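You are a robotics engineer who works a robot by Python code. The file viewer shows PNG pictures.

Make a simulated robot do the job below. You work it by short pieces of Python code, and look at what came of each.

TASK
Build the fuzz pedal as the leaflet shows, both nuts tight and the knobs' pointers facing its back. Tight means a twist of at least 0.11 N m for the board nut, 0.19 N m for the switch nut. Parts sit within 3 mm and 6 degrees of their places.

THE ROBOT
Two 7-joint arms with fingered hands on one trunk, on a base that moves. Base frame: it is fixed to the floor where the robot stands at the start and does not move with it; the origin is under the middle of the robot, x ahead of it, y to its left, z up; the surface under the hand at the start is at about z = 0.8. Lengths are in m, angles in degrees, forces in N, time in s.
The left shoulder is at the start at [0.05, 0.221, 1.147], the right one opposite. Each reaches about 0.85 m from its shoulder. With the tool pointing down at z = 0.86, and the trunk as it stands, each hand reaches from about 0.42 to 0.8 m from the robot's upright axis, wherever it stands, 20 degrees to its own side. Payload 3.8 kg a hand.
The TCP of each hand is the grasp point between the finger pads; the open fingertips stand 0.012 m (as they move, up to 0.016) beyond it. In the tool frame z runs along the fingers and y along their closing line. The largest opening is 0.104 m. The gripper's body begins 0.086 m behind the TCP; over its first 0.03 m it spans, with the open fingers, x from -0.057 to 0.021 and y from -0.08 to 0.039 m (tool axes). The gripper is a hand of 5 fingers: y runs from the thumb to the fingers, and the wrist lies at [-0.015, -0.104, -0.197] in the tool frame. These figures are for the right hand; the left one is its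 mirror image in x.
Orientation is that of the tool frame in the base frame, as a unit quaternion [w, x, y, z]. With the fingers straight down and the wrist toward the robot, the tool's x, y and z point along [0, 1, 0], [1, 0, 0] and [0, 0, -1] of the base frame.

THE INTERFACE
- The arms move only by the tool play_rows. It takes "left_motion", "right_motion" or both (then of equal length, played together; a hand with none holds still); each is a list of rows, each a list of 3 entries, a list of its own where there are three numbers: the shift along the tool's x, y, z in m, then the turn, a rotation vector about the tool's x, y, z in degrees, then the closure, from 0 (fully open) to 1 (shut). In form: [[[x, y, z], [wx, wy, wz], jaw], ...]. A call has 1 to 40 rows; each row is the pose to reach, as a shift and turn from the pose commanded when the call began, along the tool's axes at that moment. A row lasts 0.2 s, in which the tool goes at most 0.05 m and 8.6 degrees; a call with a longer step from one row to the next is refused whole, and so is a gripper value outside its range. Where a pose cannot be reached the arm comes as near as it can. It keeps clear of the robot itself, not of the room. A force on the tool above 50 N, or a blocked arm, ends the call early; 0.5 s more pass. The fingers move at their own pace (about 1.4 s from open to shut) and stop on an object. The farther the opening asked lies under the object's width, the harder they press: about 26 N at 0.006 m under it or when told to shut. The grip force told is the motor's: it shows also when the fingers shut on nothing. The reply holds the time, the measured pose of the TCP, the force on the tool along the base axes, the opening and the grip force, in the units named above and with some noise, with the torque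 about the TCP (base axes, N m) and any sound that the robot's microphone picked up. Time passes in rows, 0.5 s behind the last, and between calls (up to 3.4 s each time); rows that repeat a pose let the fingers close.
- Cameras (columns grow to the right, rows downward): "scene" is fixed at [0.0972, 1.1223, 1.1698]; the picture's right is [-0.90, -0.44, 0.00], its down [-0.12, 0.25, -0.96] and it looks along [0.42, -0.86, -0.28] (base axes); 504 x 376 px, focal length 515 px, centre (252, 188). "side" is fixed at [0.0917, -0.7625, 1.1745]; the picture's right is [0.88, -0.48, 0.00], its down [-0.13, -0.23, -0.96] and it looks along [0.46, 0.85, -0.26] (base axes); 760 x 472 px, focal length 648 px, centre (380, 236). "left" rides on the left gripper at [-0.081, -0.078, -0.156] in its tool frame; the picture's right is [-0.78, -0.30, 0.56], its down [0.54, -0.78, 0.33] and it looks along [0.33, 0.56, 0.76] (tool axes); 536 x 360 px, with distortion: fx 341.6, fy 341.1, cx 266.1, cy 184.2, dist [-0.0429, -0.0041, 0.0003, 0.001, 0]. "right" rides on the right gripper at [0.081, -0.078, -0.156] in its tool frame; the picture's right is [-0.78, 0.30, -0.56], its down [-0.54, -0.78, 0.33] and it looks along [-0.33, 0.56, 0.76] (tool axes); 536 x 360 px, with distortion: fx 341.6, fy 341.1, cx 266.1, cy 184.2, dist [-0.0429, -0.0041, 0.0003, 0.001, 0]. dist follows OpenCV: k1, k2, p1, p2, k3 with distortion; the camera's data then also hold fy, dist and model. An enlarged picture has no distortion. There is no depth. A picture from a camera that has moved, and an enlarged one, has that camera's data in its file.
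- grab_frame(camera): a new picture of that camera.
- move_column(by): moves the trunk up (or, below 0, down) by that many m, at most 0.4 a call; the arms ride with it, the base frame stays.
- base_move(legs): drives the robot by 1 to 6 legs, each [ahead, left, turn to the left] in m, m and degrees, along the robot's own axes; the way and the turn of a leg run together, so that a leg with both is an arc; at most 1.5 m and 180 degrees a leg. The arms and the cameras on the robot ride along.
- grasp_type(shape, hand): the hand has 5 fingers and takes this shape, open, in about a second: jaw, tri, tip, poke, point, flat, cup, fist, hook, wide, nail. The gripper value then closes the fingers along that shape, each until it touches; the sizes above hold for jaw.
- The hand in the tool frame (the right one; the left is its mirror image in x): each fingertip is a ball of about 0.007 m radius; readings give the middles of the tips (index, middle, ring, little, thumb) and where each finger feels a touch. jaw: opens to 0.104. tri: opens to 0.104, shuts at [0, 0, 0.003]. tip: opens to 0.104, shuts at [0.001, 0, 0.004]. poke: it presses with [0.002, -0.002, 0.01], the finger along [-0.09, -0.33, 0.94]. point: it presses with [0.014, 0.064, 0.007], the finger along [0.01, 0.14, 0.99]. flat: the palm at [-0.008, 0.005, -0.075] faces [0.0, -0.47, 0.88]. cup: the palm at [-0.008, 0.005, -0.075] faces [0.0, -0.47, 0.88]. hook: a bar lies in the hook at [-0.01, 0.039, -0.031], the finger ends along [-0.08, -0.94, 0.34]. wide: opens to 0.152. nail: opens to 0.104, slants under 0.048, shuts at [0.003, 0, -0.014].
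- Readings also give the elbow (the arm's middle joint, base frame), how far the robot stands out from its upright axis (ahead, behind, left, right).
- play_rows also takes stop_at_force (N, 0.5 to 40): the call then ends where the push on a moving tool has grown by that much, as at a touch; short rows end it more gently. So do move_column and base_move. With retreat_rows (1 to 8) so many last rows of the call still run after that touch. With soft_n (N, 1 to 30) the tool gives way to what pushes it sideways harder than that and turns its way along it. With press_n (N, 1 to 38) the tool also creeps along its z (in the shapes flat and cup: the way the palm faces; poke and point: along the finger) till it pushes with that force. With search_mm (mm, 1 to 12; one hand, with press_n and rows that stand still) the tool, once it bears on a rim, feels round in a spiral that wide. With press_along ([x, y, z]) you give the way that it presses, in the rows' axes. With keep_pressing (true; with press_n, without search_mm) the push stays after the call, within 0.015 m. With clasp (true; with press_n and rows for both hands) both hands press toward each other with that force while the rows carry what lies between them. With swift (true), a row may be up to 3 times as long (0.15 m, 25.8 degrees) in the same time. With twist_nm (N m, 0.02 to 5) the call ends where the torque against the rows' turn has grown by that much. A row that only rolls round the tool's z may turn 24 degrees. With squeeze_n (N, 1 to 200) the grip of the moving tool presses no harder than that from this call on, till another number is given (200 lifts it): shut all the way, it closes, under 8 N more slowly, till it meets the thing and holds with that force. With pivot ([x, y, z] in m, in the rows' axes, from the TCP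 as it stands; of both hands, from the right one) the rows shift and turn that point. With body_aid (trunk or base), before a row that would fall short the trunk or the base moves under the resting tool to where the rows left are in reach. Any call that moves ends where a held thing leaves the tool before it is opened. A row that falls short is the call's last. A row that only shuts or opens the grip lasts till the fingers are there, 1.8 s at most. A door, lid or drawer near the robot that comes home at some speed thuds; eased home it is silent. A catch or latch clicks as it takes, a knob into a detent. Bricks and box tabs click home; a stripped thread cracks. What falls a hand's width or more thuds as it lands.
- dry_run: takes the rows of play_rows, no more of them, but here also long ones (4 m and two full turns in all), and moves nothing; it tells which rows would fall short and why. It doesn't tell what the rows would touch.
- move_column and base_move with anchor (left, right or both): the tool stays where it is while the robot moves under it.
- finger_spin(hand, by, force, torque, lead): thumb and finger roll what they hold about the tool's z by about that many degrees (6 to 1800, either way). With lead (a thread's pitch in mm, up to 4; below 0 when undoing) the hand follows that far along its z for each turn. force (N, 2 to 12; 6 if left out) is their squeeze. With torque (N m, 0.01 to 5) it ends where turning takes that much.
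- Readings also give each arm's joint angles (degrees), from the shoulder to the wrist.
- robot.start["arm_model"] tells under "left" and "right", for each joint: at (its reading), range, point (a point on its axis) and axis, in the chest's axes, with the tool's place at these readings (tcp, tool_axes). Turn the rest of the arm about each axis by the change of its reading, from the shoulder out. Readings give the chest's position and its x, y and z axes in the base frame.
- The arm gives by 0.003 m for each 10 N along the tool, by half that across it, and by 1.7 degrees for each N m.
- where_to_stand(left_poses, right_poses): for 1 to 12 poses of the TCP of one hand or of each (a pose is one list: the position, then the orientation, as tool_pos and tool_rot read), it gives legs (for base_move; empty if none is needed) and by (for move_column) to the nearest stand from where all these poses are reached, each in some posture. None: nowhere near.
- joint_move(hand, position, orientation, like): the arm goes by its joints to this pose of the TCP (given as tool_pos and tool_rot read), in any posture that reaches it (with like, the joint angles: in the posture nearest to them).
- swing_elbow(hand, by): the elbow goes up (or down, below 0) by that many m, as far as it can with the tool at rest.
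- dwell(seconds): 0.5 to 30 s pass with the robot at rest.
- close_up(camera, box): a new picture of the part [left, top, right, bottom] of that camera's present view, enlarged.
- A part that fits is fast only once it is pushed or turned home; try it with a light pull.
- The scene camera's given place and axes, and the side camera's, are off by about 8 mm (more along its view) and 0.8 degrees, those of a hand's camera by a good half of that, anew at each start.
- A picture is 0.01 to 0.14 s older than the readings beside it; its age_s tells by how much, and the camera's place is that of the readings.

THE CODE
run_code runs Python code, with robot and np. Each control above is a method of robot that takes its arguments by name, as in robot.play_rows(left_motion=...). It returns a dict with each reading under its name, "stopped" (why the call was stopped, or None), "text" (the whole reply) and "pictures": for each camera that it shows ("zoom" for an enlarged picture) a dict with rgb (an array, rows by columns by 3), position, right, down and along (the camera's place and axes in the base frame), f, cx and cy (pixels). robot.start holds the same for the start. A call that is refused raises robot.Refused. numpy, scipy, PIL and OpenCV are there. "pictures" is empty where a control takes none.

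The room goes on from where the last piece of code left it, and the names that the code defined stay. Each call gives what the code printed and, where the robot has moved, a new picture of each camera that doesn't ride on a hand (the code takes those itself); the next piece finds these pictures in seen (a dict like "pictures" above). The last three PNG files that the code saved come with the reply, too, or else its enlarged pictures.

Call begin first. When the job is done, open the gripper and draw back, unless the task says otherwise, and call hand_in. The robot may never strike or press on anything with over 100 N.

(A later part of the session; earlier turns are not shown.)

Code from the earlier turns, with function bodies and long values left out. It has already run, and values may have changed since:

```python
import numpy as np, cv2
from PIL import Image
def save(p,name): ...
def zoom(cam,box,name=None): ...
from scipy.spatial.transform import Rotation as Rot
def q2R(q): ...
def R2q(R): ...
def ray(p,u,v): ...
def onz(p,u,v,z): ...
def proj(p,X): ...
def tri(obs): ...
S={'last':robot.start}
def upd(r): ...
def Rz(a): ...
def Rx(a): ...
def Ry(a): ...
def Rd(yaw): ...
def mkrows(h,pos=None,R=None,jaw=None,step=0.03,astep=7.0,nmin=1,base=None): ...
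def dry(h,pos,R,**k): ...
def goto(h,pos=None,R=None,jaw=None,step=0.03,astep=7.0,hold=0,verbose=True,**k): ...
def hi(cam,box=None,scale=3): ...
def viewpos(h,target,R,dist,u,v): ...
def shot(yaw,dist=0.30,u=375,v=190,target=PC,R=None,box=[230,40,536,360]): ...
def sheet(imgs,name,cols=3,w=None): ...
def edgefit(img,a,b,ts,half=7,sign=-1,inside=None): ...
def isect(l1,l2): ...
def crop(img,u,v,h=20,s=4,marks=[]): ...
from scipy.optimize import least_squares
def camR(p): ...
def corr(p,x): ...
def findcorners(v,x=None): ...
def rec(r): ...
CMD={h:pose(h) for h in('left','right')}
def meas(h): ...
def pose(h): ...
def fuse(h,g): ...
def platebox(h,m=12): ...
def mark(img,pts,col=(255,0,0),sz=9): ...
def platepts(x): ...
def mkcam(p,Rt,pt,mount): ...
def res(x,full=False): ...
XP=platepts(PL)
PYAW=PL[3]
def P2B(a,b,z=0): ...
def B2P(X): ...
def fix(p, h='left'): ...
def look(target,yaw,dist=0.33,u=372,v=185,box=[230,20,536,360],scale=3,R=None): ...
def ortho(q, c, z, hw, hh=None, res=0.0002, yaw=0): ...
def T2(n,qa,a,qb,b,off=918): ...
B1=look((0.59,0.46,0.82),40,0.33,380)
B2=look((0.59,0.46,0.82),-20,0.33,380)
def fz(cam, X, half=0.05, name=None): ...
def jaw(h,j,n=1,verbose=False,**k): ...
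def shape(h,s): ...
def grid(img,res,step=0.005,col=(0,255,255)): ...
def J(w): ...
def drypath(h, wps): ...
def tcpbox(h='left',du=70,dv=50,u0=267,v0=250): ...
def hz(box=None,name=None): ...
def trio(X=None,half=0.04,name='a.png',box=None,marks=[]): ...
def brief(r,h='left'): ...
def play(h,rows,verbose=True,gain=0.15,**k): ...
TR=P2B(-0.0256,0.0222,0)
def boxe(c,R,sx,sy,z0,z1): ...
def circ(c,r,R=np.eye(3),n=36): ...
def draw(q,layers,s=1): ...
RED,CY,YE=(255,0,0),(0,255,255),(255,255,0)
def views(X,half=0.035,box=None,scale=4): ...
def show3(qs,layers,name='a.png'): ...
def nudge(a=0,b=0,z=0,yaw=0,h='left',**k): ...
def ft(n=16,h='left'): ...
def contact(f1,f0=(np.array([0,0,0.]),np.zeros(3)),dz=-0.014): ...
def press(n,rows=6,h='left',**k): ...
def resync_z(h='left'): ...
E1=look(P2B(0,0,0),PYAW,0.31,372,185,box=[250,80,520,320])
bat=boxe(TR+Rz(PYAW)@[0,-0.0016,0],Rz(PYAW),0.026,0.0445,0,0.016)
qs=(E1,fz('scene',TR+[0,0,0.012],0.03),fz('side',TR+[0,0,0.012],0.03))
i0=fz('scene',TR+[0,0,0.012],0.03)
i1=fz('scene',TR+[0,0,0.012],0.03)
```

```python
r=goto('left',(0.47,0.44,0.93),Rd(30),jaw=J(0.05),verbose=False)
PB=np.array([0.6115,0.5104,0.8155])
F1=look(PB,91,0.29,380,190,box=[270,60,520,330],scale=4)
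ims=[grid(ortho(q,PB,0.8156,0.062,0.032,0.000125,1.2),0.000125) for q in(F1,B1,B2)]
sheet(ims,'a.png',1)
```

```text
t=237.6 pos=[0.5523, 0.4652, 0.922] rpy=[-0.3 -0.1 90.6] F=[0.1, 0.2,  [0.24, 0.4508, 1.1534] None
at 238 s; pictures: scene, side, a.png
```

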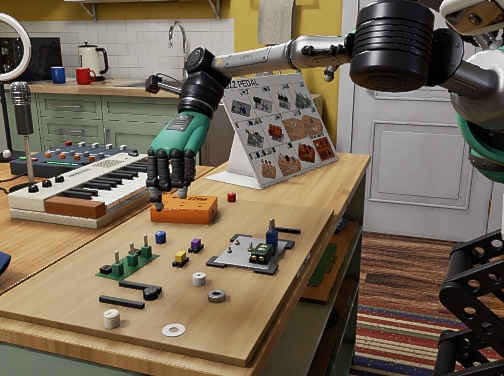

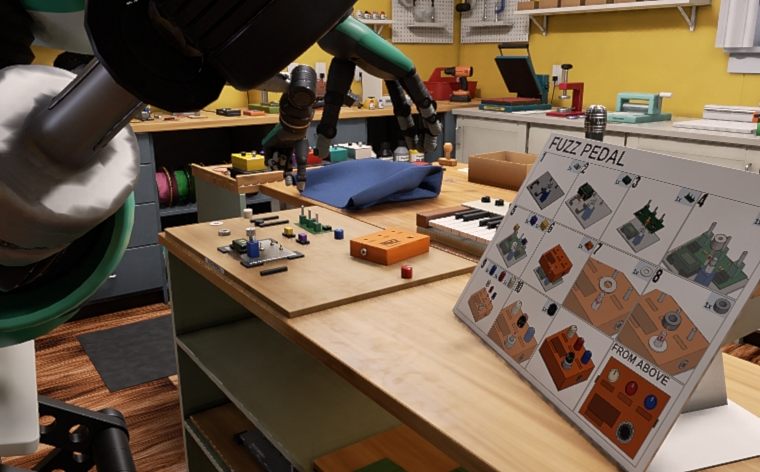

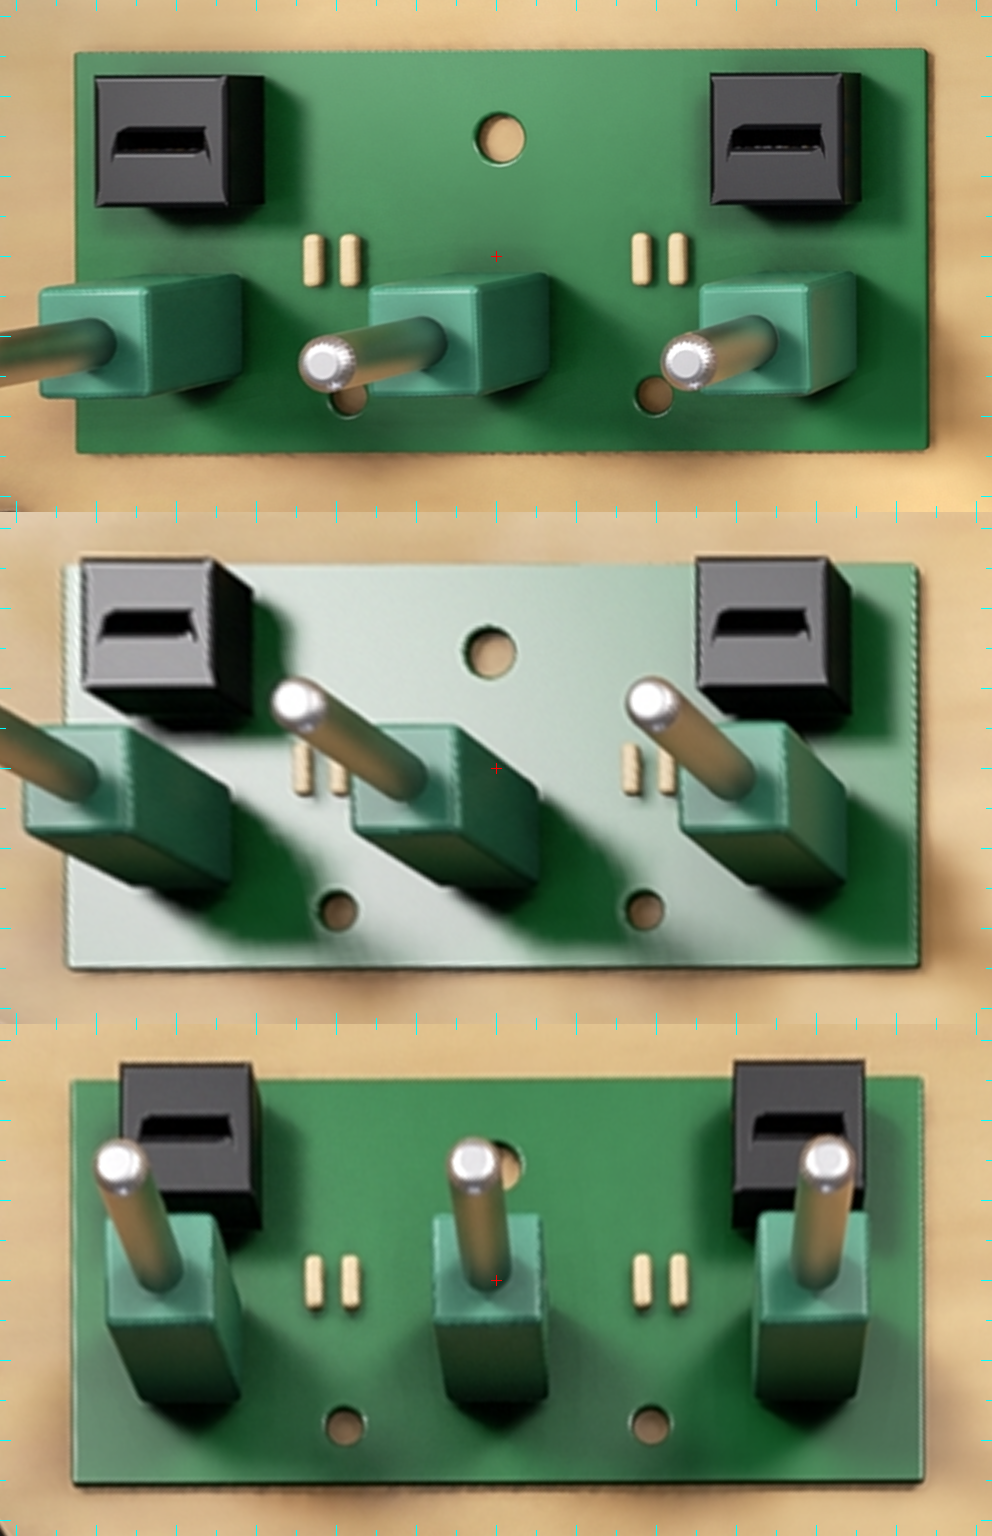

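```python
SH=np.array([0.6026,0.5101,0]); YP=91.35
r=goto('left',SH+[0,0,0.90],Rd(YP),jaw=J(0.016),hold=4,step=0.02)
r=goto('left',SH+[0,0,0.875],step=0.008,hold=1,verbose=False)
q=hz(); i1=draw(q,[(circ(SH+[0,0,0.857],0.003),RED)]); Image.fromarray(i1).save('b.png')
```

```text
t=239.3 pos=[0.6019, 0.511, 0.9004] rpy=[-0.1  0.1 91.1] F=[0.1, 0.2, 0.1] T=[0.0, -0.05, -0.01] open=0.0147 grip=0.1 || mean force: [0.09, -0.05, 0.16]
at 241 s; pictures: scene, side, b.png
```

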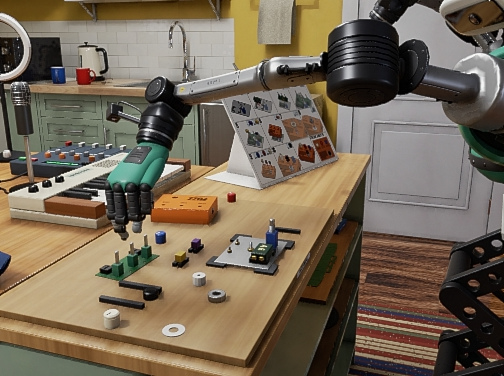

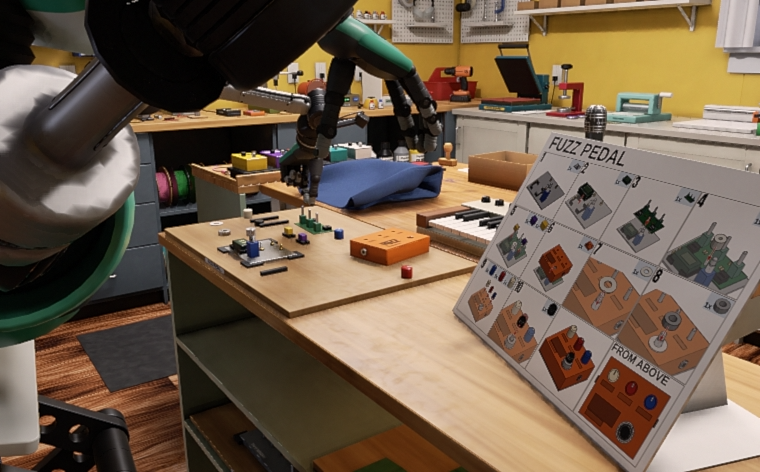

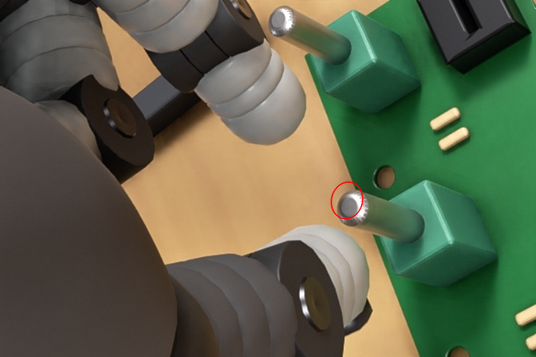

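```python
r=goto('left',SH+[0,0,0.8495],step=0.004,stop_at_force=2.5,hold=1)
p,R=pose('left'); ft_=np.array(r['left_fingertips']); print(ft_)
a,b,c=trio(marks=[SH+[0,0,0.857],p+R@ft_[0],p+R@ft_[4]])
```

```text
t=242.4 pos=[0.6025, 0.5117, 0.8497] rpy=[-0.1  0.1 91.1] F=[-0.3, 0.5, 0.1] T=[0.02, 0.01, -0.01] open=0.0146 grip=0.0
[[-0.0011  0.0138  0.0039]
 [ 0.0088 -0.0033 -0.0475]
 [ 0.0246 -0.0068 -0.0553]
 [ 0.0367 -0.0081 -0.0625]
 [-0.0001 -0.0154  0.0026]]
at 242 s; pictures: scene, side, a.png
```

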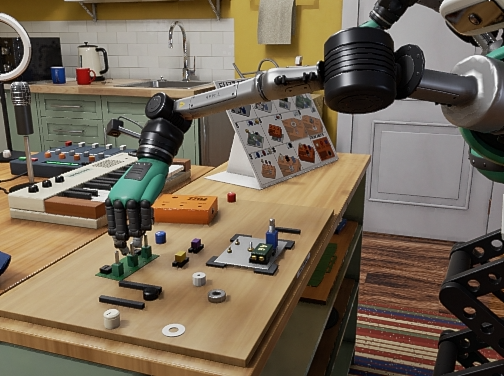

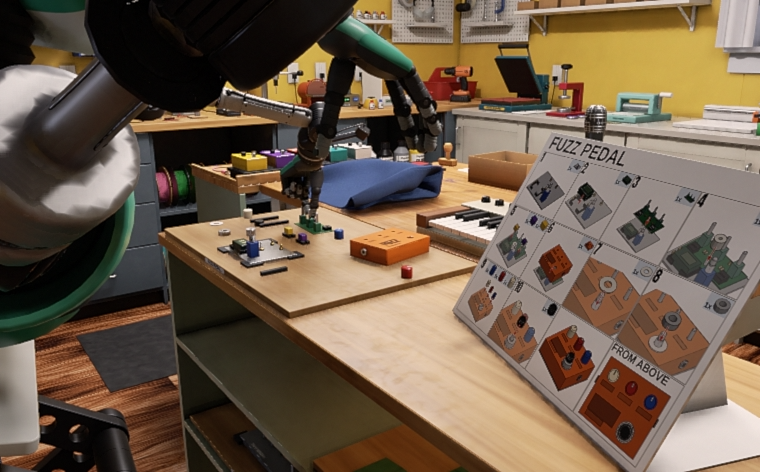

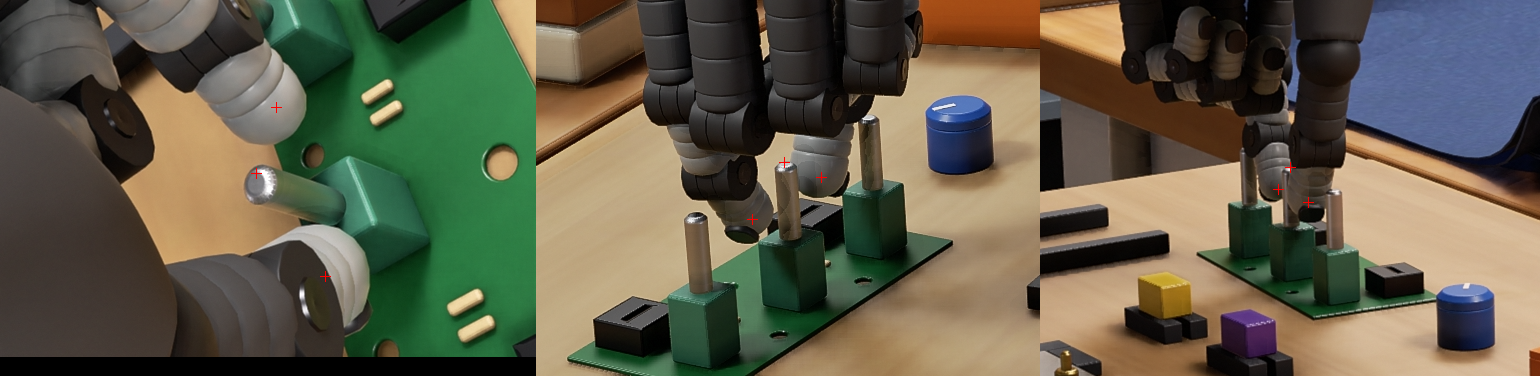

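```python
r=goto('left',pose('left')[0]+[-0.0006,-0.0004,0],hold=1,gain=0,verbose=False)
r=jaw('left',1.0,3,verbose=True,squeeze_n=12)
r=nudge(z=0.02,step=0.004,hold=2); print(r['left_fingertips'])
a,b,c=trio(pose('left')[0]-[0,0,0.015],half=0.06,box=[220,150,460,350])
```

```text
t=244.7 pos=[0.6026, 0.5095, 0.8514] rpy=[-0.1  0.1 91.1] F=[0.1, -0.5, 0.2] T=[-0.02, -0.03, -0.01] open=0.001 grip=12.0 || mean force: [0.05, -0.01, 0.19] | stopped in row 3 (left hand): the held thing left the tool; the commanded pose is now the measured one
t=246.5 pos=[0.6025, 0.5103, 0.8699] rpy=[-0.1  0.1 91.1] F=[0.6, -0.4, 0.3] T=[0.01, 0.01, 0.0] open=0.0004 grip=12.0 || mean force: [0.27, 0.28, -0.38]
[[-0.0017, 0.0025, 0.0032], [0.0085, -0.0019, -0.0586], [0.0256, -0.0039, -0.0644], [0.0369, -0.0052, -0.0701], [0.0037, -0.0036, 0.0003]]
at 247 s; pictures: scene, side, a.png
```

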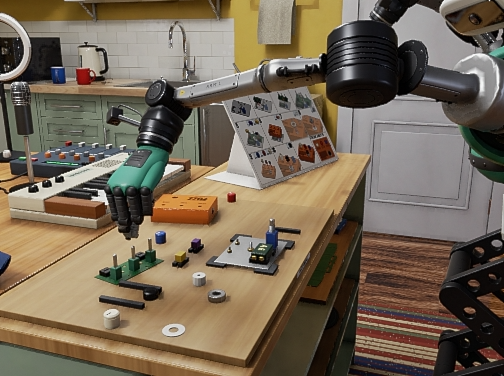

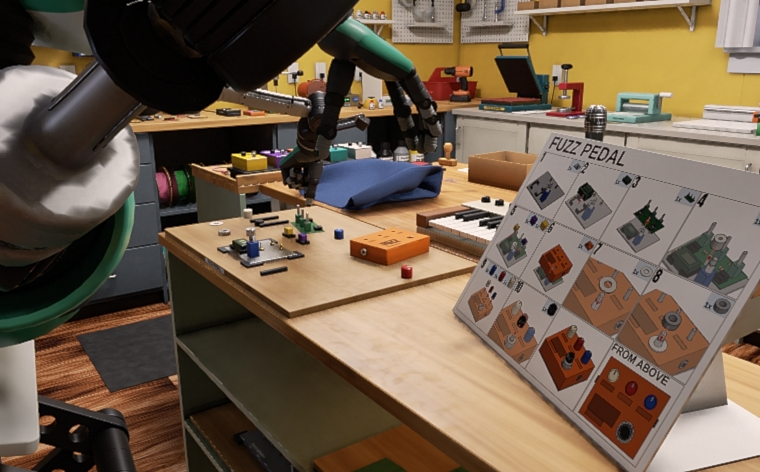

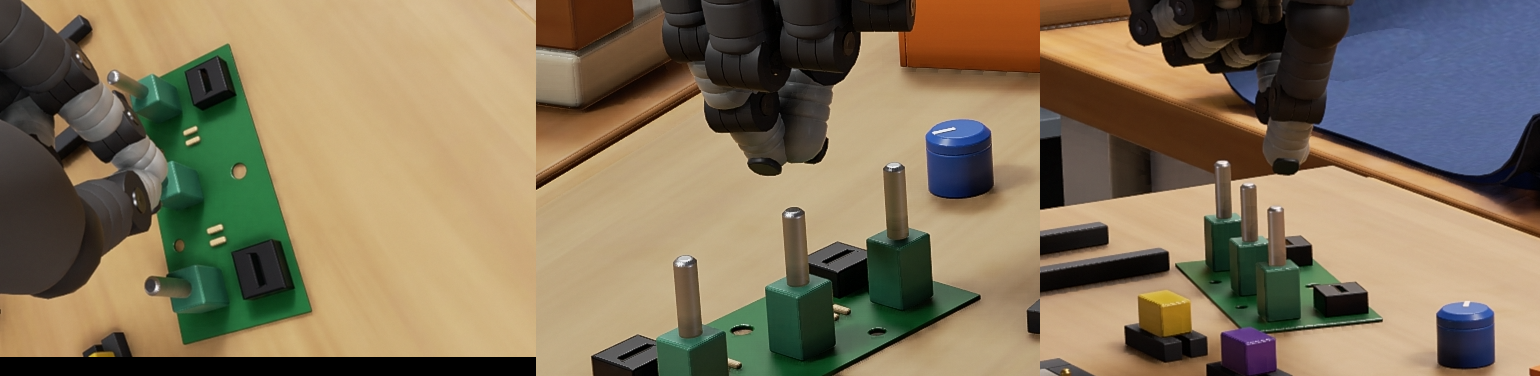

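```python
r=goto('left',pose('left')[0]+[0,0,0.04],jaw=J(0.05),step=0.01,hold=3,verbose=False)
PB=np.array([0.600,0.512,0.8155])
F1=look(PB,80,0.29,380,190,box=[270,60,520,330],scale=4)
Image.fromarray(grid(ortho(F1,PB,0.8156,0.066,0.04,0.000125,-7),0.000125)).save('a.png')
```

```text
t=249.5 pos=[0.5352, 0.4789, 0.92] rpy=[ 0.1  0.4 79.8] F=[-0.3, 0.3,  [0.2007, 0.4728, 1.147] None
at 249 s; pictures: scene, side, a.png
```

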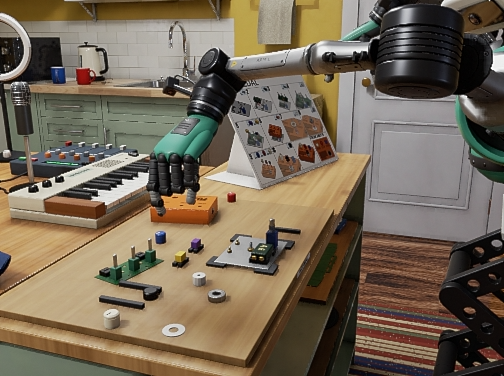

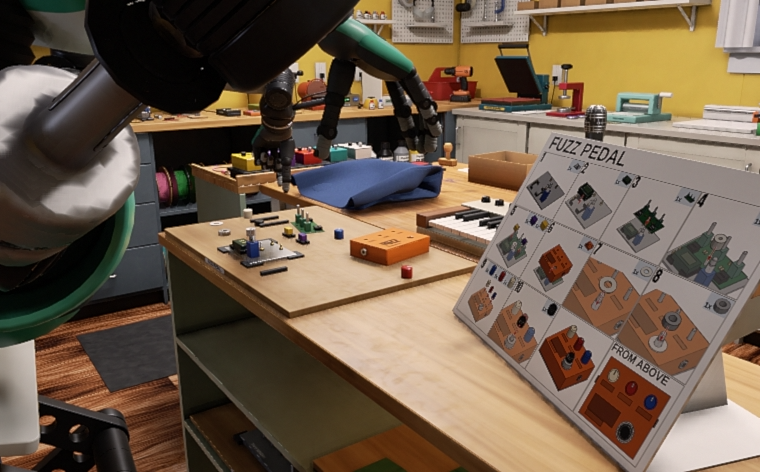

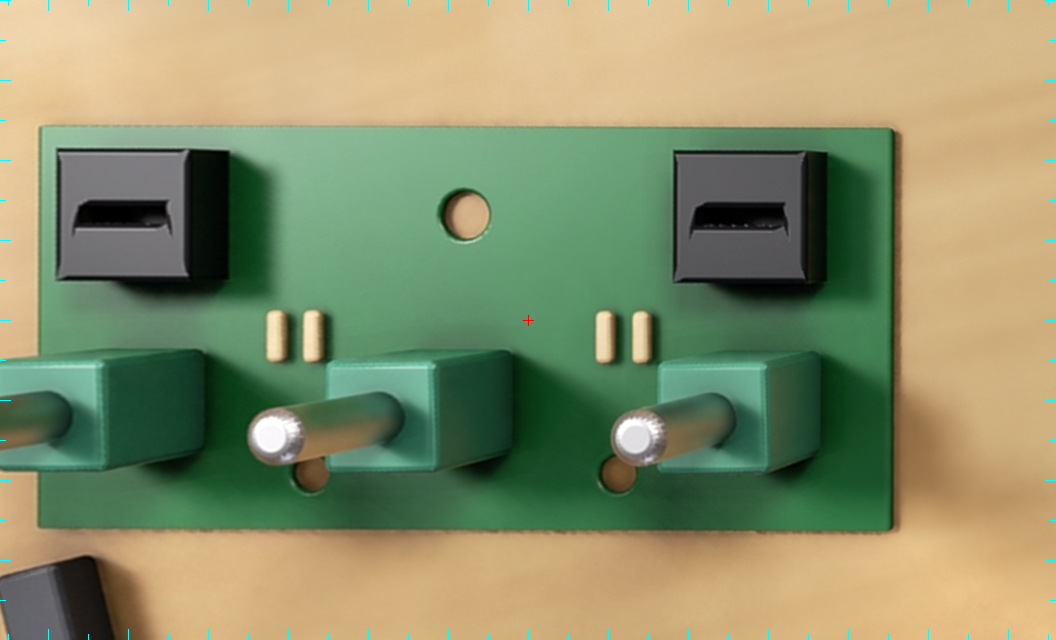

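```python
BALL=np.array([-0.0003,-0.0004,0.0035])
def tcp_for(X,R): return np.array(X)-R@BALL
POT=np.array([0.5910,0.5212,0.8155+0.014]); RG=Rd(82.85)@Ry(-20)
print(drypath('left',[(tcp_for(POT+[0,0,0.06],RG),RG),(tcp_for(POT,RG),RG),(tcp_for(POT+[0,0,0.08],RG),RG)]+[(tcp_for(P2B(0.06,0.03,0.09),Rd(y)@Ry(-20)),Rd(y)@Ry(-20)) for y in(45,0,-45,-83)]+[(tcp_for(P2B(0.026,0,0.02),Rd(-83)@Ry(-20)),Rd(-83)@Ry(-20))]))
r=goto('left',tcp_for(POT+[0,0,0.06],RG),RG,jaw=J(0.021),step=0.015,hold=3)
r=goto('left',tcp_for(POT+[0,0,0.018],RG),step=0.006,stop_at_force=2.5,hold=1)
p,R=pose('left'); ft_=np.array(r['left_fingertips']); print(ft_)
a,b,c=trio(marks=[POT+[0,0,0.027],p+R@ft_[0],p+R@ft_[4]])
```

```text
every row is in reach
t=251.3 pos=[0.5897, 0.5227, 0.8931] rpy=[-20.3   0.2  82.6] F=[0.1, -0.2, 0.0] T=[0.02, 0.01, 0.01] open=0.021 grip=0.0 || mean force: [0.2, 0.26, -0.45]
t=253.4 pos=[0.5884, 0.5231, 0.851] rpy=[-20.2   0.2  82.5] F=[-0.1, -0.2, -0.3] T=[0.01, 0.0, -0.02] open=0.021 grip=0.1
[[-0.0016  0.018   0.0044]
 [ 0.0092 -0.0031 -0.0468]
 [ 0.0252 -0.0074 -0.055 ]
 [ 0.0364 -0.0076 -0.0611]
 [ 0.0002 -0.0175  0.0029]]
at 253 s; pictures: scene, side, a.png
```

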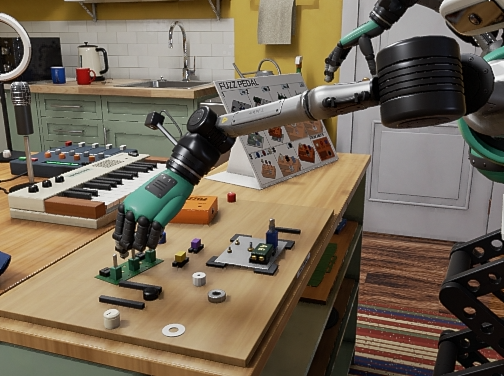

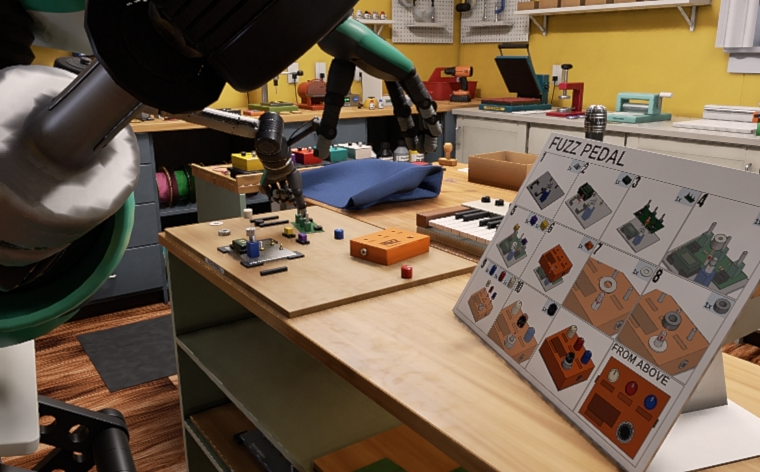

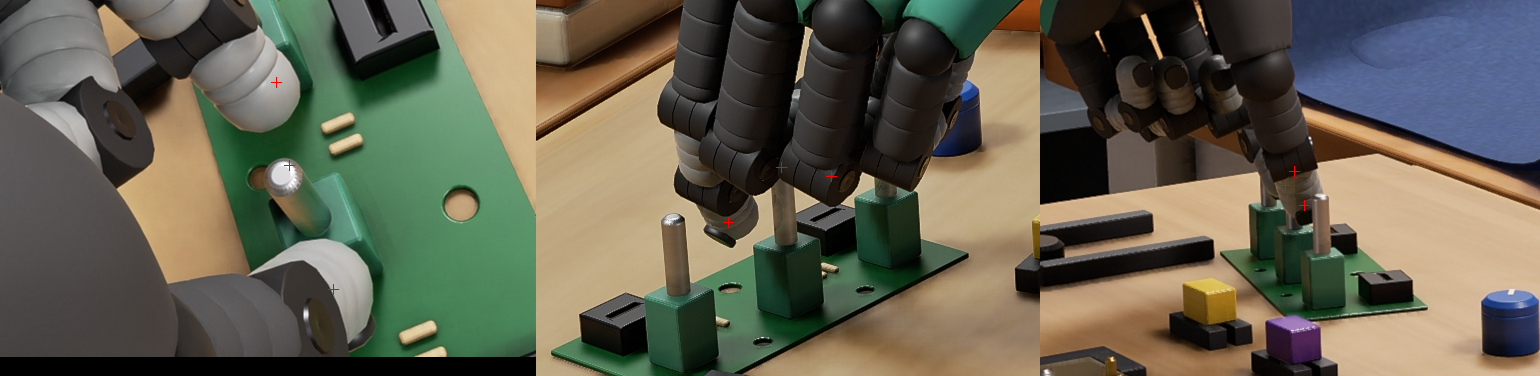

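```python
r=nudge(z=-0.018,step=0.002,stop_at_force=2,hold=1)
p,R=pose('left'); ft_=np.array(r['left_fingertips'])
a,b,c=trio(marks=[POT])
```

```text
t=255.6 pos=[0.5897, 0.5211, 0.8316] rpy=[-20.2   0.2  82.5] F=[-0.6, 0.7, -0.2] T=[-0.03, -0.01, 0.0] open=0.021 grip=0.1
at 256 s; pictures: scene, side, a.png
```

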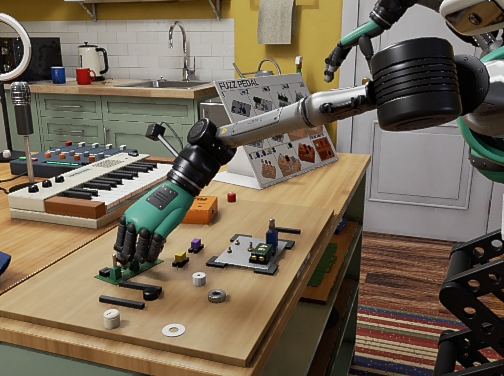

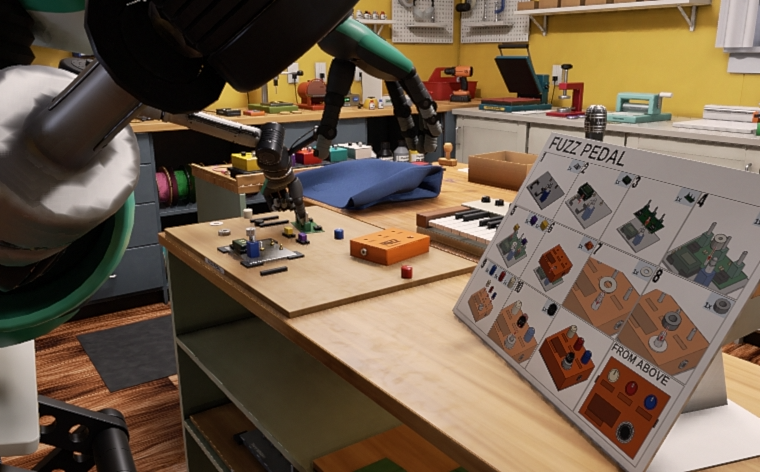

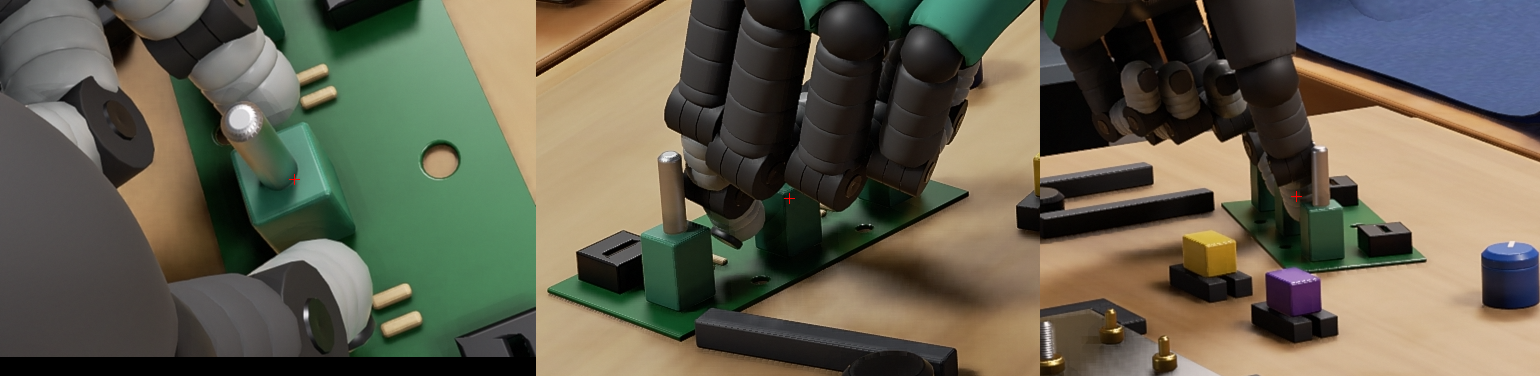

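```python
r=goto('left',pose('left')[0]+[-0.0002,0.001,0],hold=1,gain=0,verbose=False)
r=jaw('left',1.0,3,verbose=True,squeeze_n=8); print(r['left_fingertips'])
if not r['stopped'] and r['left_opening']>0.004:
    r=nudge(z=0.015,step=0.003,hold=2)
a,b,c=trio(pose('left')[0]-[0,0,0.005],half=0.06,box=[180,130,420,350])
```

```text
t=258.0 pos=[0.5896, 0.5222, 0.8321] rpy=[-20.2   0.2  82.5] F=[0.5, -0.5, 0.1] T=[0.01, 0.01, 0.0] open=0.0109 grip=8.1 || mean force: [0.05, 0.12, 0.11] | touch: [[-0.0008, 0.0059, 0.004], -, -, -, [0.0006, -0.0075, 0.0029]]
[[-0.0011, 0.0117, 0.0039], [0.0089, -0.003, -0.054], [0.0245, -0.0074, -0.0625], [0.0361, -0.0068, -0.0688], [0.0008, -0.0131, 0.0018]]
t=259.6 pos=[0.5887, 0.5231, 0.8475] rpy=[-20.2   0.2  82.5] F=[0.2, 1.3, -1.0] T=[-0.02, -0.01, -0.02] open=0.0108 grip=8.5 || mean force: [0.52, -0.13, -0.79] | touch: [[-0.0013, 0.0059, 0.0046], -, -, -, [0.0002, -0.0064, 0.0028]]
at 260 s; pictures: scene, side, a.png
```

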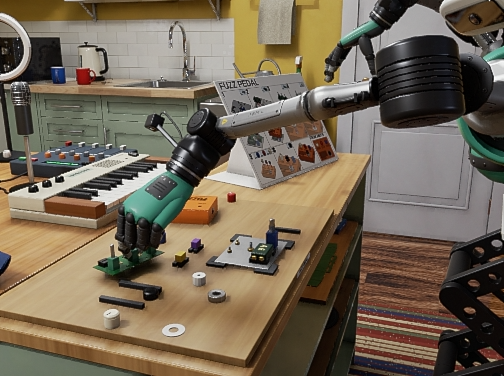

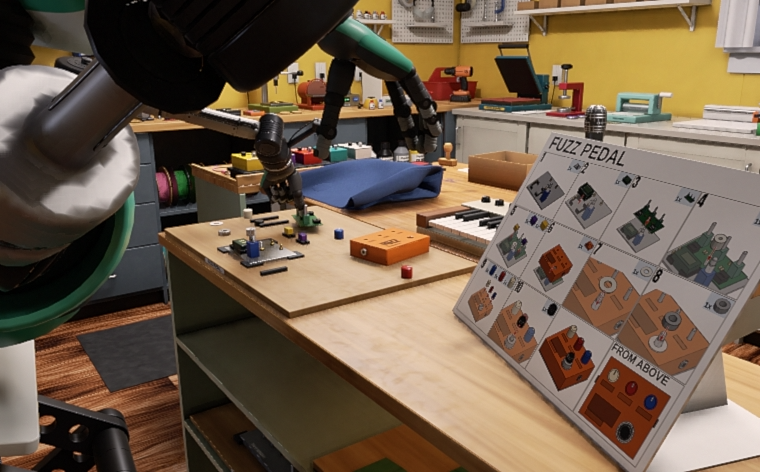

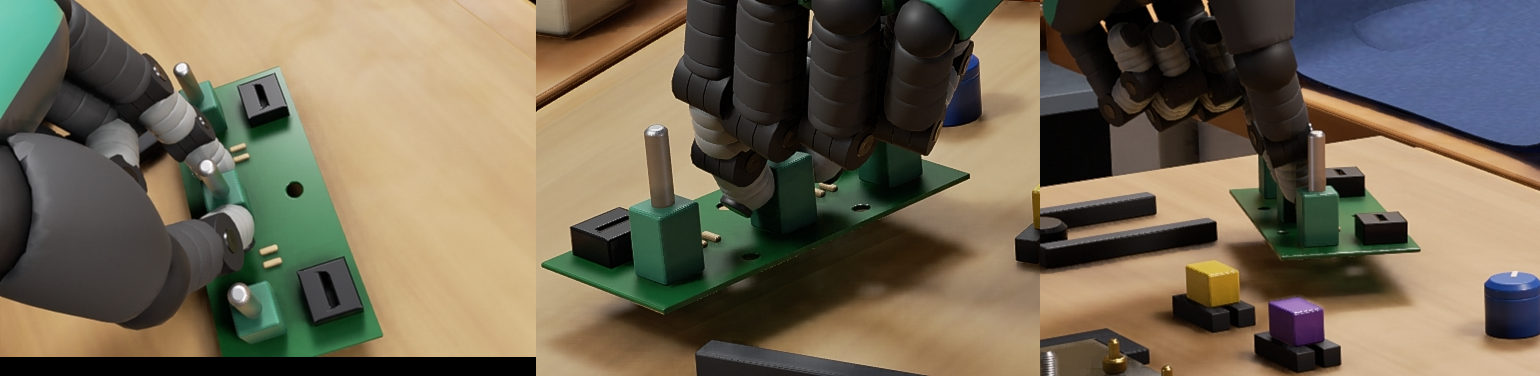

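```python
r=nudge(z=0.07,step=0.012,verbose=False)
W1=np.array([0.52,0.44,0.92])
r=goto('left',W1,Rd(20)@Ry(-20),step=0.012,astep=5)
RP=Rd(PYAW-90)@Ry(-20)
r=goto('left',tcp_for(P2B(0.026,0,0.10),RP),RP,step=0.012,astep=5); print(r['left_elbow'],r['left_joint angles'])
r=goto('left',tcp_for(P2B(0.026,0,0.05),RP),RP,step=0.006,stop_at_force=2,hold=2)
qs=(fix(hi('left',[190,110,450,360],4)),fz('scene',P2B(0.017,0,0.035),0.06),fz('side',P2B(0.017,0,0.035),0.06))
save(qs[0],'h.png'); sheet([draw(qs[1],[],2),draw(qs[2],[],2)[100:852,300:1250]],'a.png',2)
```

```text
t=265.0 pos=[0.518, 0.4413, 0.919] rpy=[-20.3   0.1  20.1] F=[0.8, -0.3, -1.1] T=[0.04, -0.01, -0.04] open=0.0117 grip=8.1 || touch: [[-0.0015, 0.0062, 0.003], -, -, -, [-0.0011, -0.0066, 0.0029]]
t=270.4 pos=[0.4755, 0.3842, 0.92] rpy=[-20.1  -0.2 -83.3] F=[0.1, -1.3, -0.3] T=[-0.03, -0.02, 0.02] open=0.0117 grip=7.7 || touch: [[-0.0009, 0.0061, 0.0036], -, -, -, [-0.0001, -0.007, 0.0029]]
[0.2392, 0.4562, 1.1311] [-45.7, 121.3, 45.7, 64.4, 150.6, -96.7, -78.8]
t=272.9 pos=[0.4753, 0.385, 0.8703] rpy=[-20.1  -0.2 -83.3] F=[0.0, -0.4, -0.2] T=[0.03, -0.04, 0.02] open=0.0117 grip=7.4 || mean force: [-0.08, 0.28, -0.7] | touch: [[-0.0012, 0.006, 0.0038], -, -, -, [0.0004, -0.0066, 0.0041]]
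at 273 s; pictures: scene, side, h.png
```

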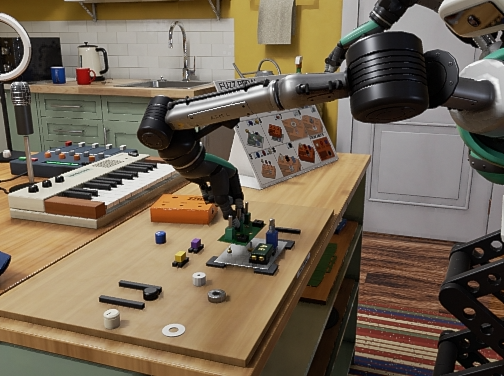

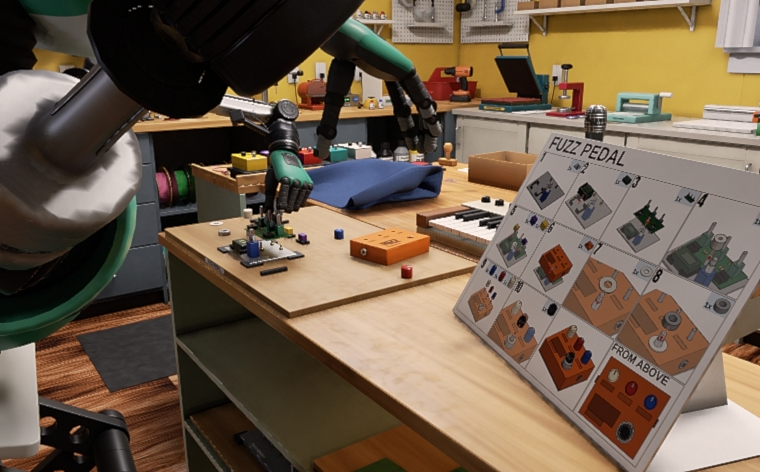

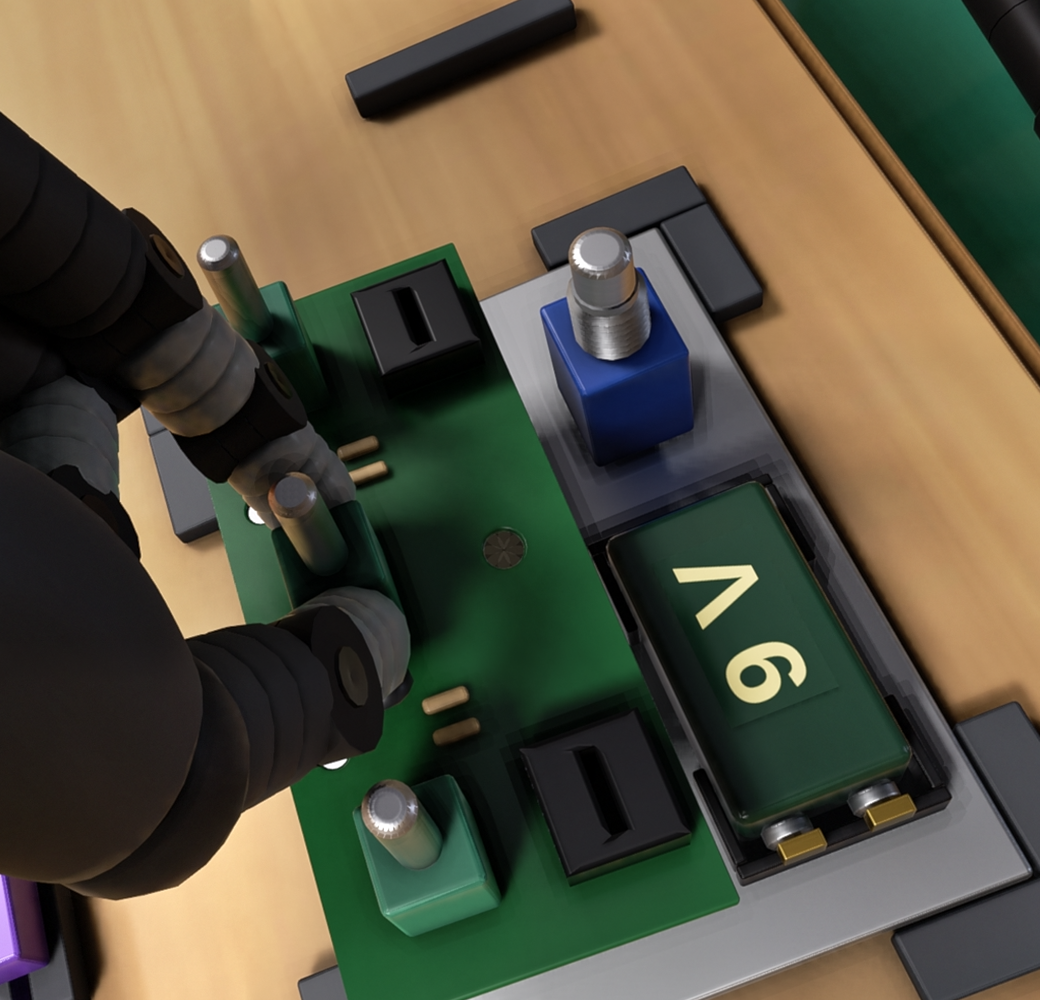

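```python
Image.fromarray(draw(qs[1],[],2)).save('a.png'); Image.fromarray(draw(qs[2],[],2)[100:852,300:1250]).save('b.png')
```

```text
at 273 s; pictures: a.png, b.png
```

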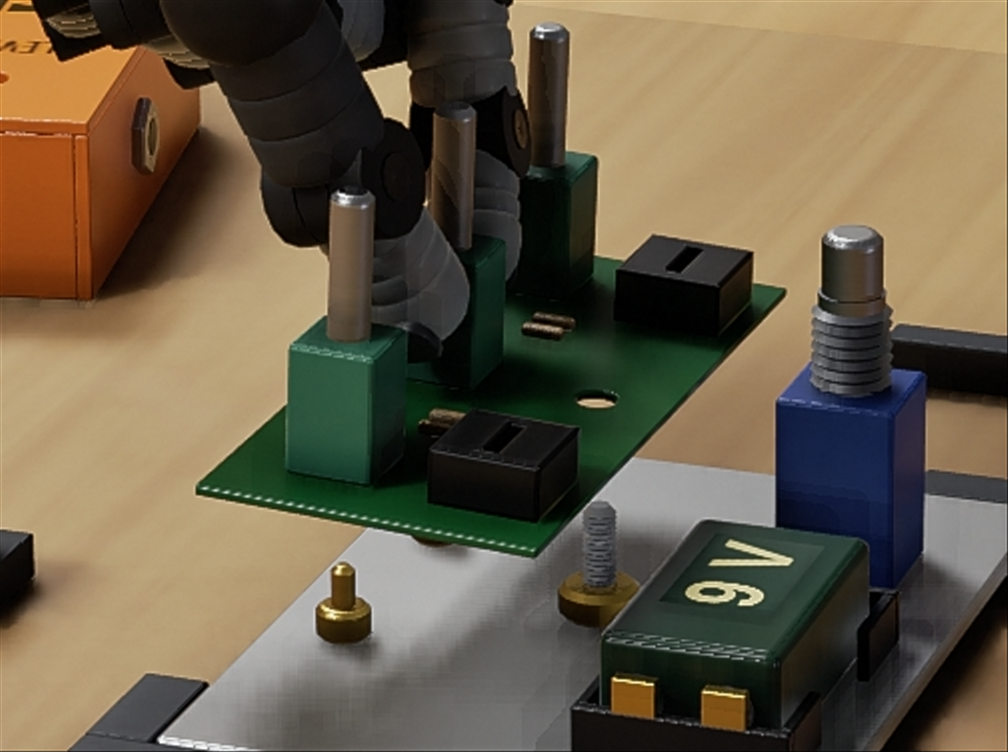

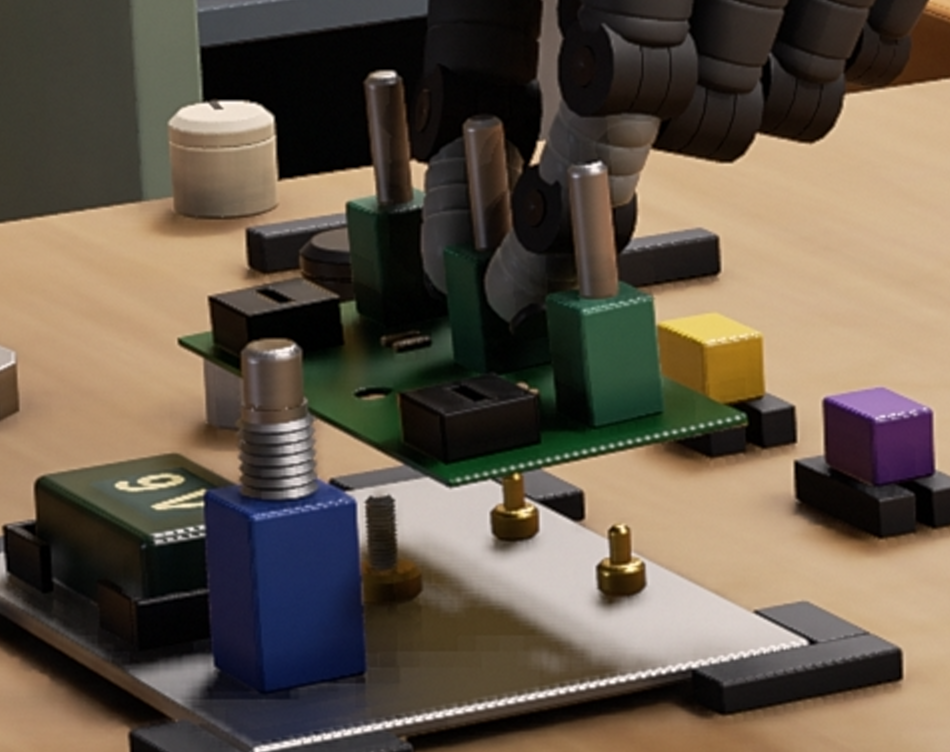

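```python
PM=dict(FR=(-0.0252,-0.05325,0),FL=(-0.0252,0.05325,0),BL=(0.0252,0.05325,0),BR=(0.0252,-0.05325,0),hole=(-0.014,0,0),sL=(0.009,0.038,0.041),sM=(0.009,0,0.041),sR=(0.009,-0.038,0.041),hL=(0.0182,0.0191,0),hR=(0.0182,-0.0191,0))
PF=dict(BL=XP[0],BR=XP[1],FR=XP[2],FL=XP[3],stud=P2B(0.003,0,0.0163),pinL=P2B(0.035,0.0191,0.0108),pinR=P2B(0.035,-0.0191,0.0108),sw=P2B(-0.0265,-0.028,0.0514))
def fitpose(model,obs,x0,ref=None,verbose=True,prior=None):
    # obs: list of (cam, part points, plate points, sigma px); x = a,b,z (plate frame), rotvec (deg)
    ref=PF if ref is None else ref
    def f(x):
        R=Rz(PYAW)@Rot.from_rotvec(x[3:6],degrees=True).as_matrix(); c=P2B(*x[:3]); o=[]
        for i,(q,pp,fp,sg) in enumerate(obs):
            q2=dict(q); d=x[6+3*i:9+3*i]; q2['position']=q['position']+d
            for n,uv in pp.items(): o+=list((proj(q2,c+R@np.array(model[n]))-uv)/sg)
            for n,uv in fp.items(): o+=list((proj(q2,ref[n])-uv)/sg)
            o+=list(d/0.0007)
        if prior is not None: o+=list((x[:6]-x0)/np.array(prior))
        return np.array(o)
    s=least_squares(f,np.r_[x0,np.zeros(3*len(obs))],x_scale=np.r_[[.001]*3,[1]*3,[.001]*3*len(obs)],loss='soft_l1',f_scale=1.5)
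    sd_=np.sqrt(np.diag(np.linalg.inv(s.jac.T@s.jac)))
    if verbose: print('pos mm',np.round(s.x[:3]*1000,2),'rot',np.round(s.x[3:6],2),'sd',np.round(sd_[:3]*1000,2),np.round(sd_[3:6],2),'cam',np.round(s.x[6:]*1000,1),'rms',round(float(s.fun.std()),2),'max',round(float(abs(s.fun).max()),1))
    return s.x[:6]
def sc2(d,s=2,off=(0,0)): return {k:(np.array(v,float)+off)/s for k,v in d.items()}
obs=[(qs[0],dict(FR=(452,243),FL=(739,901),hole=(505,548),sR=(216,250),sM=(293,494),sL=(389,805)),dict(FR=(659,228),FL=(1030,871),sw=(600,248)),2.0),
(qs[1],sc2(dict(BL=(195,487),FL=(536,552),FR=(786,289),hole=(596,398),sL=(351,195),sM=(454,106),sR=(549,29))),sc2(dict(stud=(599,504),pinL=(342,564),sw=(852,234),BL=(160,738))),1.2),
(qs[2],sc2(dict(FL=(178,339),FR=(449,482),BR=(748,418),hole=(374,393),sL=(382,75),sM=(483,120),sR=(587,166)),2,(300,100)),sc2(dict(stud=(379,497),pinR=(619,526),sw=(272,346),BR=(810,640)),2,(300,100)),1.2)]
x=fitpose(PM,obs,np.array([0.017,0,0.036,0,0,0]))
for o in obs: fitpose(PM,[o],np.array([0.017,0,0.036,0,0,0]))
```

```text
pos mm [17.12  0.55 33.47] rot [-0.58 -2.98 -1.21] sd [0.17 0.23 0.18] [0.14 0.2  0.13] cam [-1.  -0.3 -1.1  0.1  0.8  0.   0.3 -0.4 -0.1] rms 0.85 max 2.7
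pos mm [17.42  0.8  34.68] rot [-0.81 -2.97 -1.27] sd [0.3  0.37 0.79] [0.27 0.34 0.18] cam [-0.8 -0.1 -0.2] rms 1.01 max 3.1
pos mm [20.12 -7.83 30.21] rot [-0.74 -3.17 -1.24] sd [1.42 3.85 1.48] [0.28 0.35 0.26] cam [ 0.2  0.4 -0.2] rms 0.65 max 2.3
pos mm [21.67 10.45 30.73] rot [-0.3  -3.14 -1.07] sd [2.8  6.07 1.68] [0.27 0.38 0.31] cam [ 0.3 -0.2 -0.2] rms 0.41 max 0.8
at 273 s; pictures: none, as the robot has not moved
```

```python
def correct(x,target,h='left',**k):
    # move the hand so that the held part goes from plate-frame pose x to target (a,b,z[,rotvec])
    t=np.r_[target,np.zeros(6-len(target))]
    Rc=Rz(PYAW)@Rot.from_rotvec(x[3:6],degrees=True).as_matrix(); Rt=Rz(PYAW)@Rot.from_rotvec(t[3:6],degrees=True).as_matrix(); D=Rt@Rc.T
    p,R=pose(h); k.setdefault('step',0.002); k.setdefault('astep',1.5); k.setdefault('hold',2)
    return goto(h,P2B(*t[:3])+D@(p-P2B(*x[:3])),D@R,gain=0,**k)
r=correct(x,(0.0169,0,0.027))
r=nudge(z=-0.0065,step=0.001,stop_at_force=2,hold=2)
qs=(fix(hi('left',[190,110,450,360],4)),fz('scene',P2B(0.017,0,0.03),0.06),fz('side',P2B(0.017,0,0.03),0.06))
def pcbw(x):
    R=Rz(PYAW)@Rot.from_rotvec(x[3:6],degrees=True).as_matrix(); c=P2B(*x[:3]); g=lambda n:c+R@np.array(PM[n])
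    return [[g(n) for n in('FR','FL','BL','BR','FR')]]+circ(g('hole'),0.0031,R)+circ(g('hL'),0.0025,R)+circ(g('hR'),0.0025,R)
save(qs[0],'h.png'); Image.fromarray(draw(qs[1],[],2)).save('a.png'); Image.fromarray(draw(qs[2],[],2)[100:852,300:1250]).save('b.png')
```

```text
t=274.5 pos=[0.4767, 0.3834, 0.8641] rpy=[-22.9   0.5 -82.2] F=[-0.1, 0.3, -0.2] T=[-0.01, -0.02, 0.01] open=0.0117 grip=7.8 || mean force: [-0.09, -0.29, -0.44] | touch: [[-0.001, 0.005, 0.0026], -, -, -, [0.0007, -0.0074, 0.0028]]
t=276.5 pos=[0.4765, 0.3829, 0.8575] rpy=[-22.9   0.5 -82.2] F=[-0.4, -1.0, -0.7] T=[-0.01, -0.02, 0.0] open=0.0117 grip=7.7 || mean force: [0.0, 0.02, -0.39] | touch: [[-0.0016, 0.0059, 0.0027], -, -, -, [-0.0004, -0.0068, 0.0027]]
at 277 s; pictures: scene, side, h.png, a.png, b.png
```

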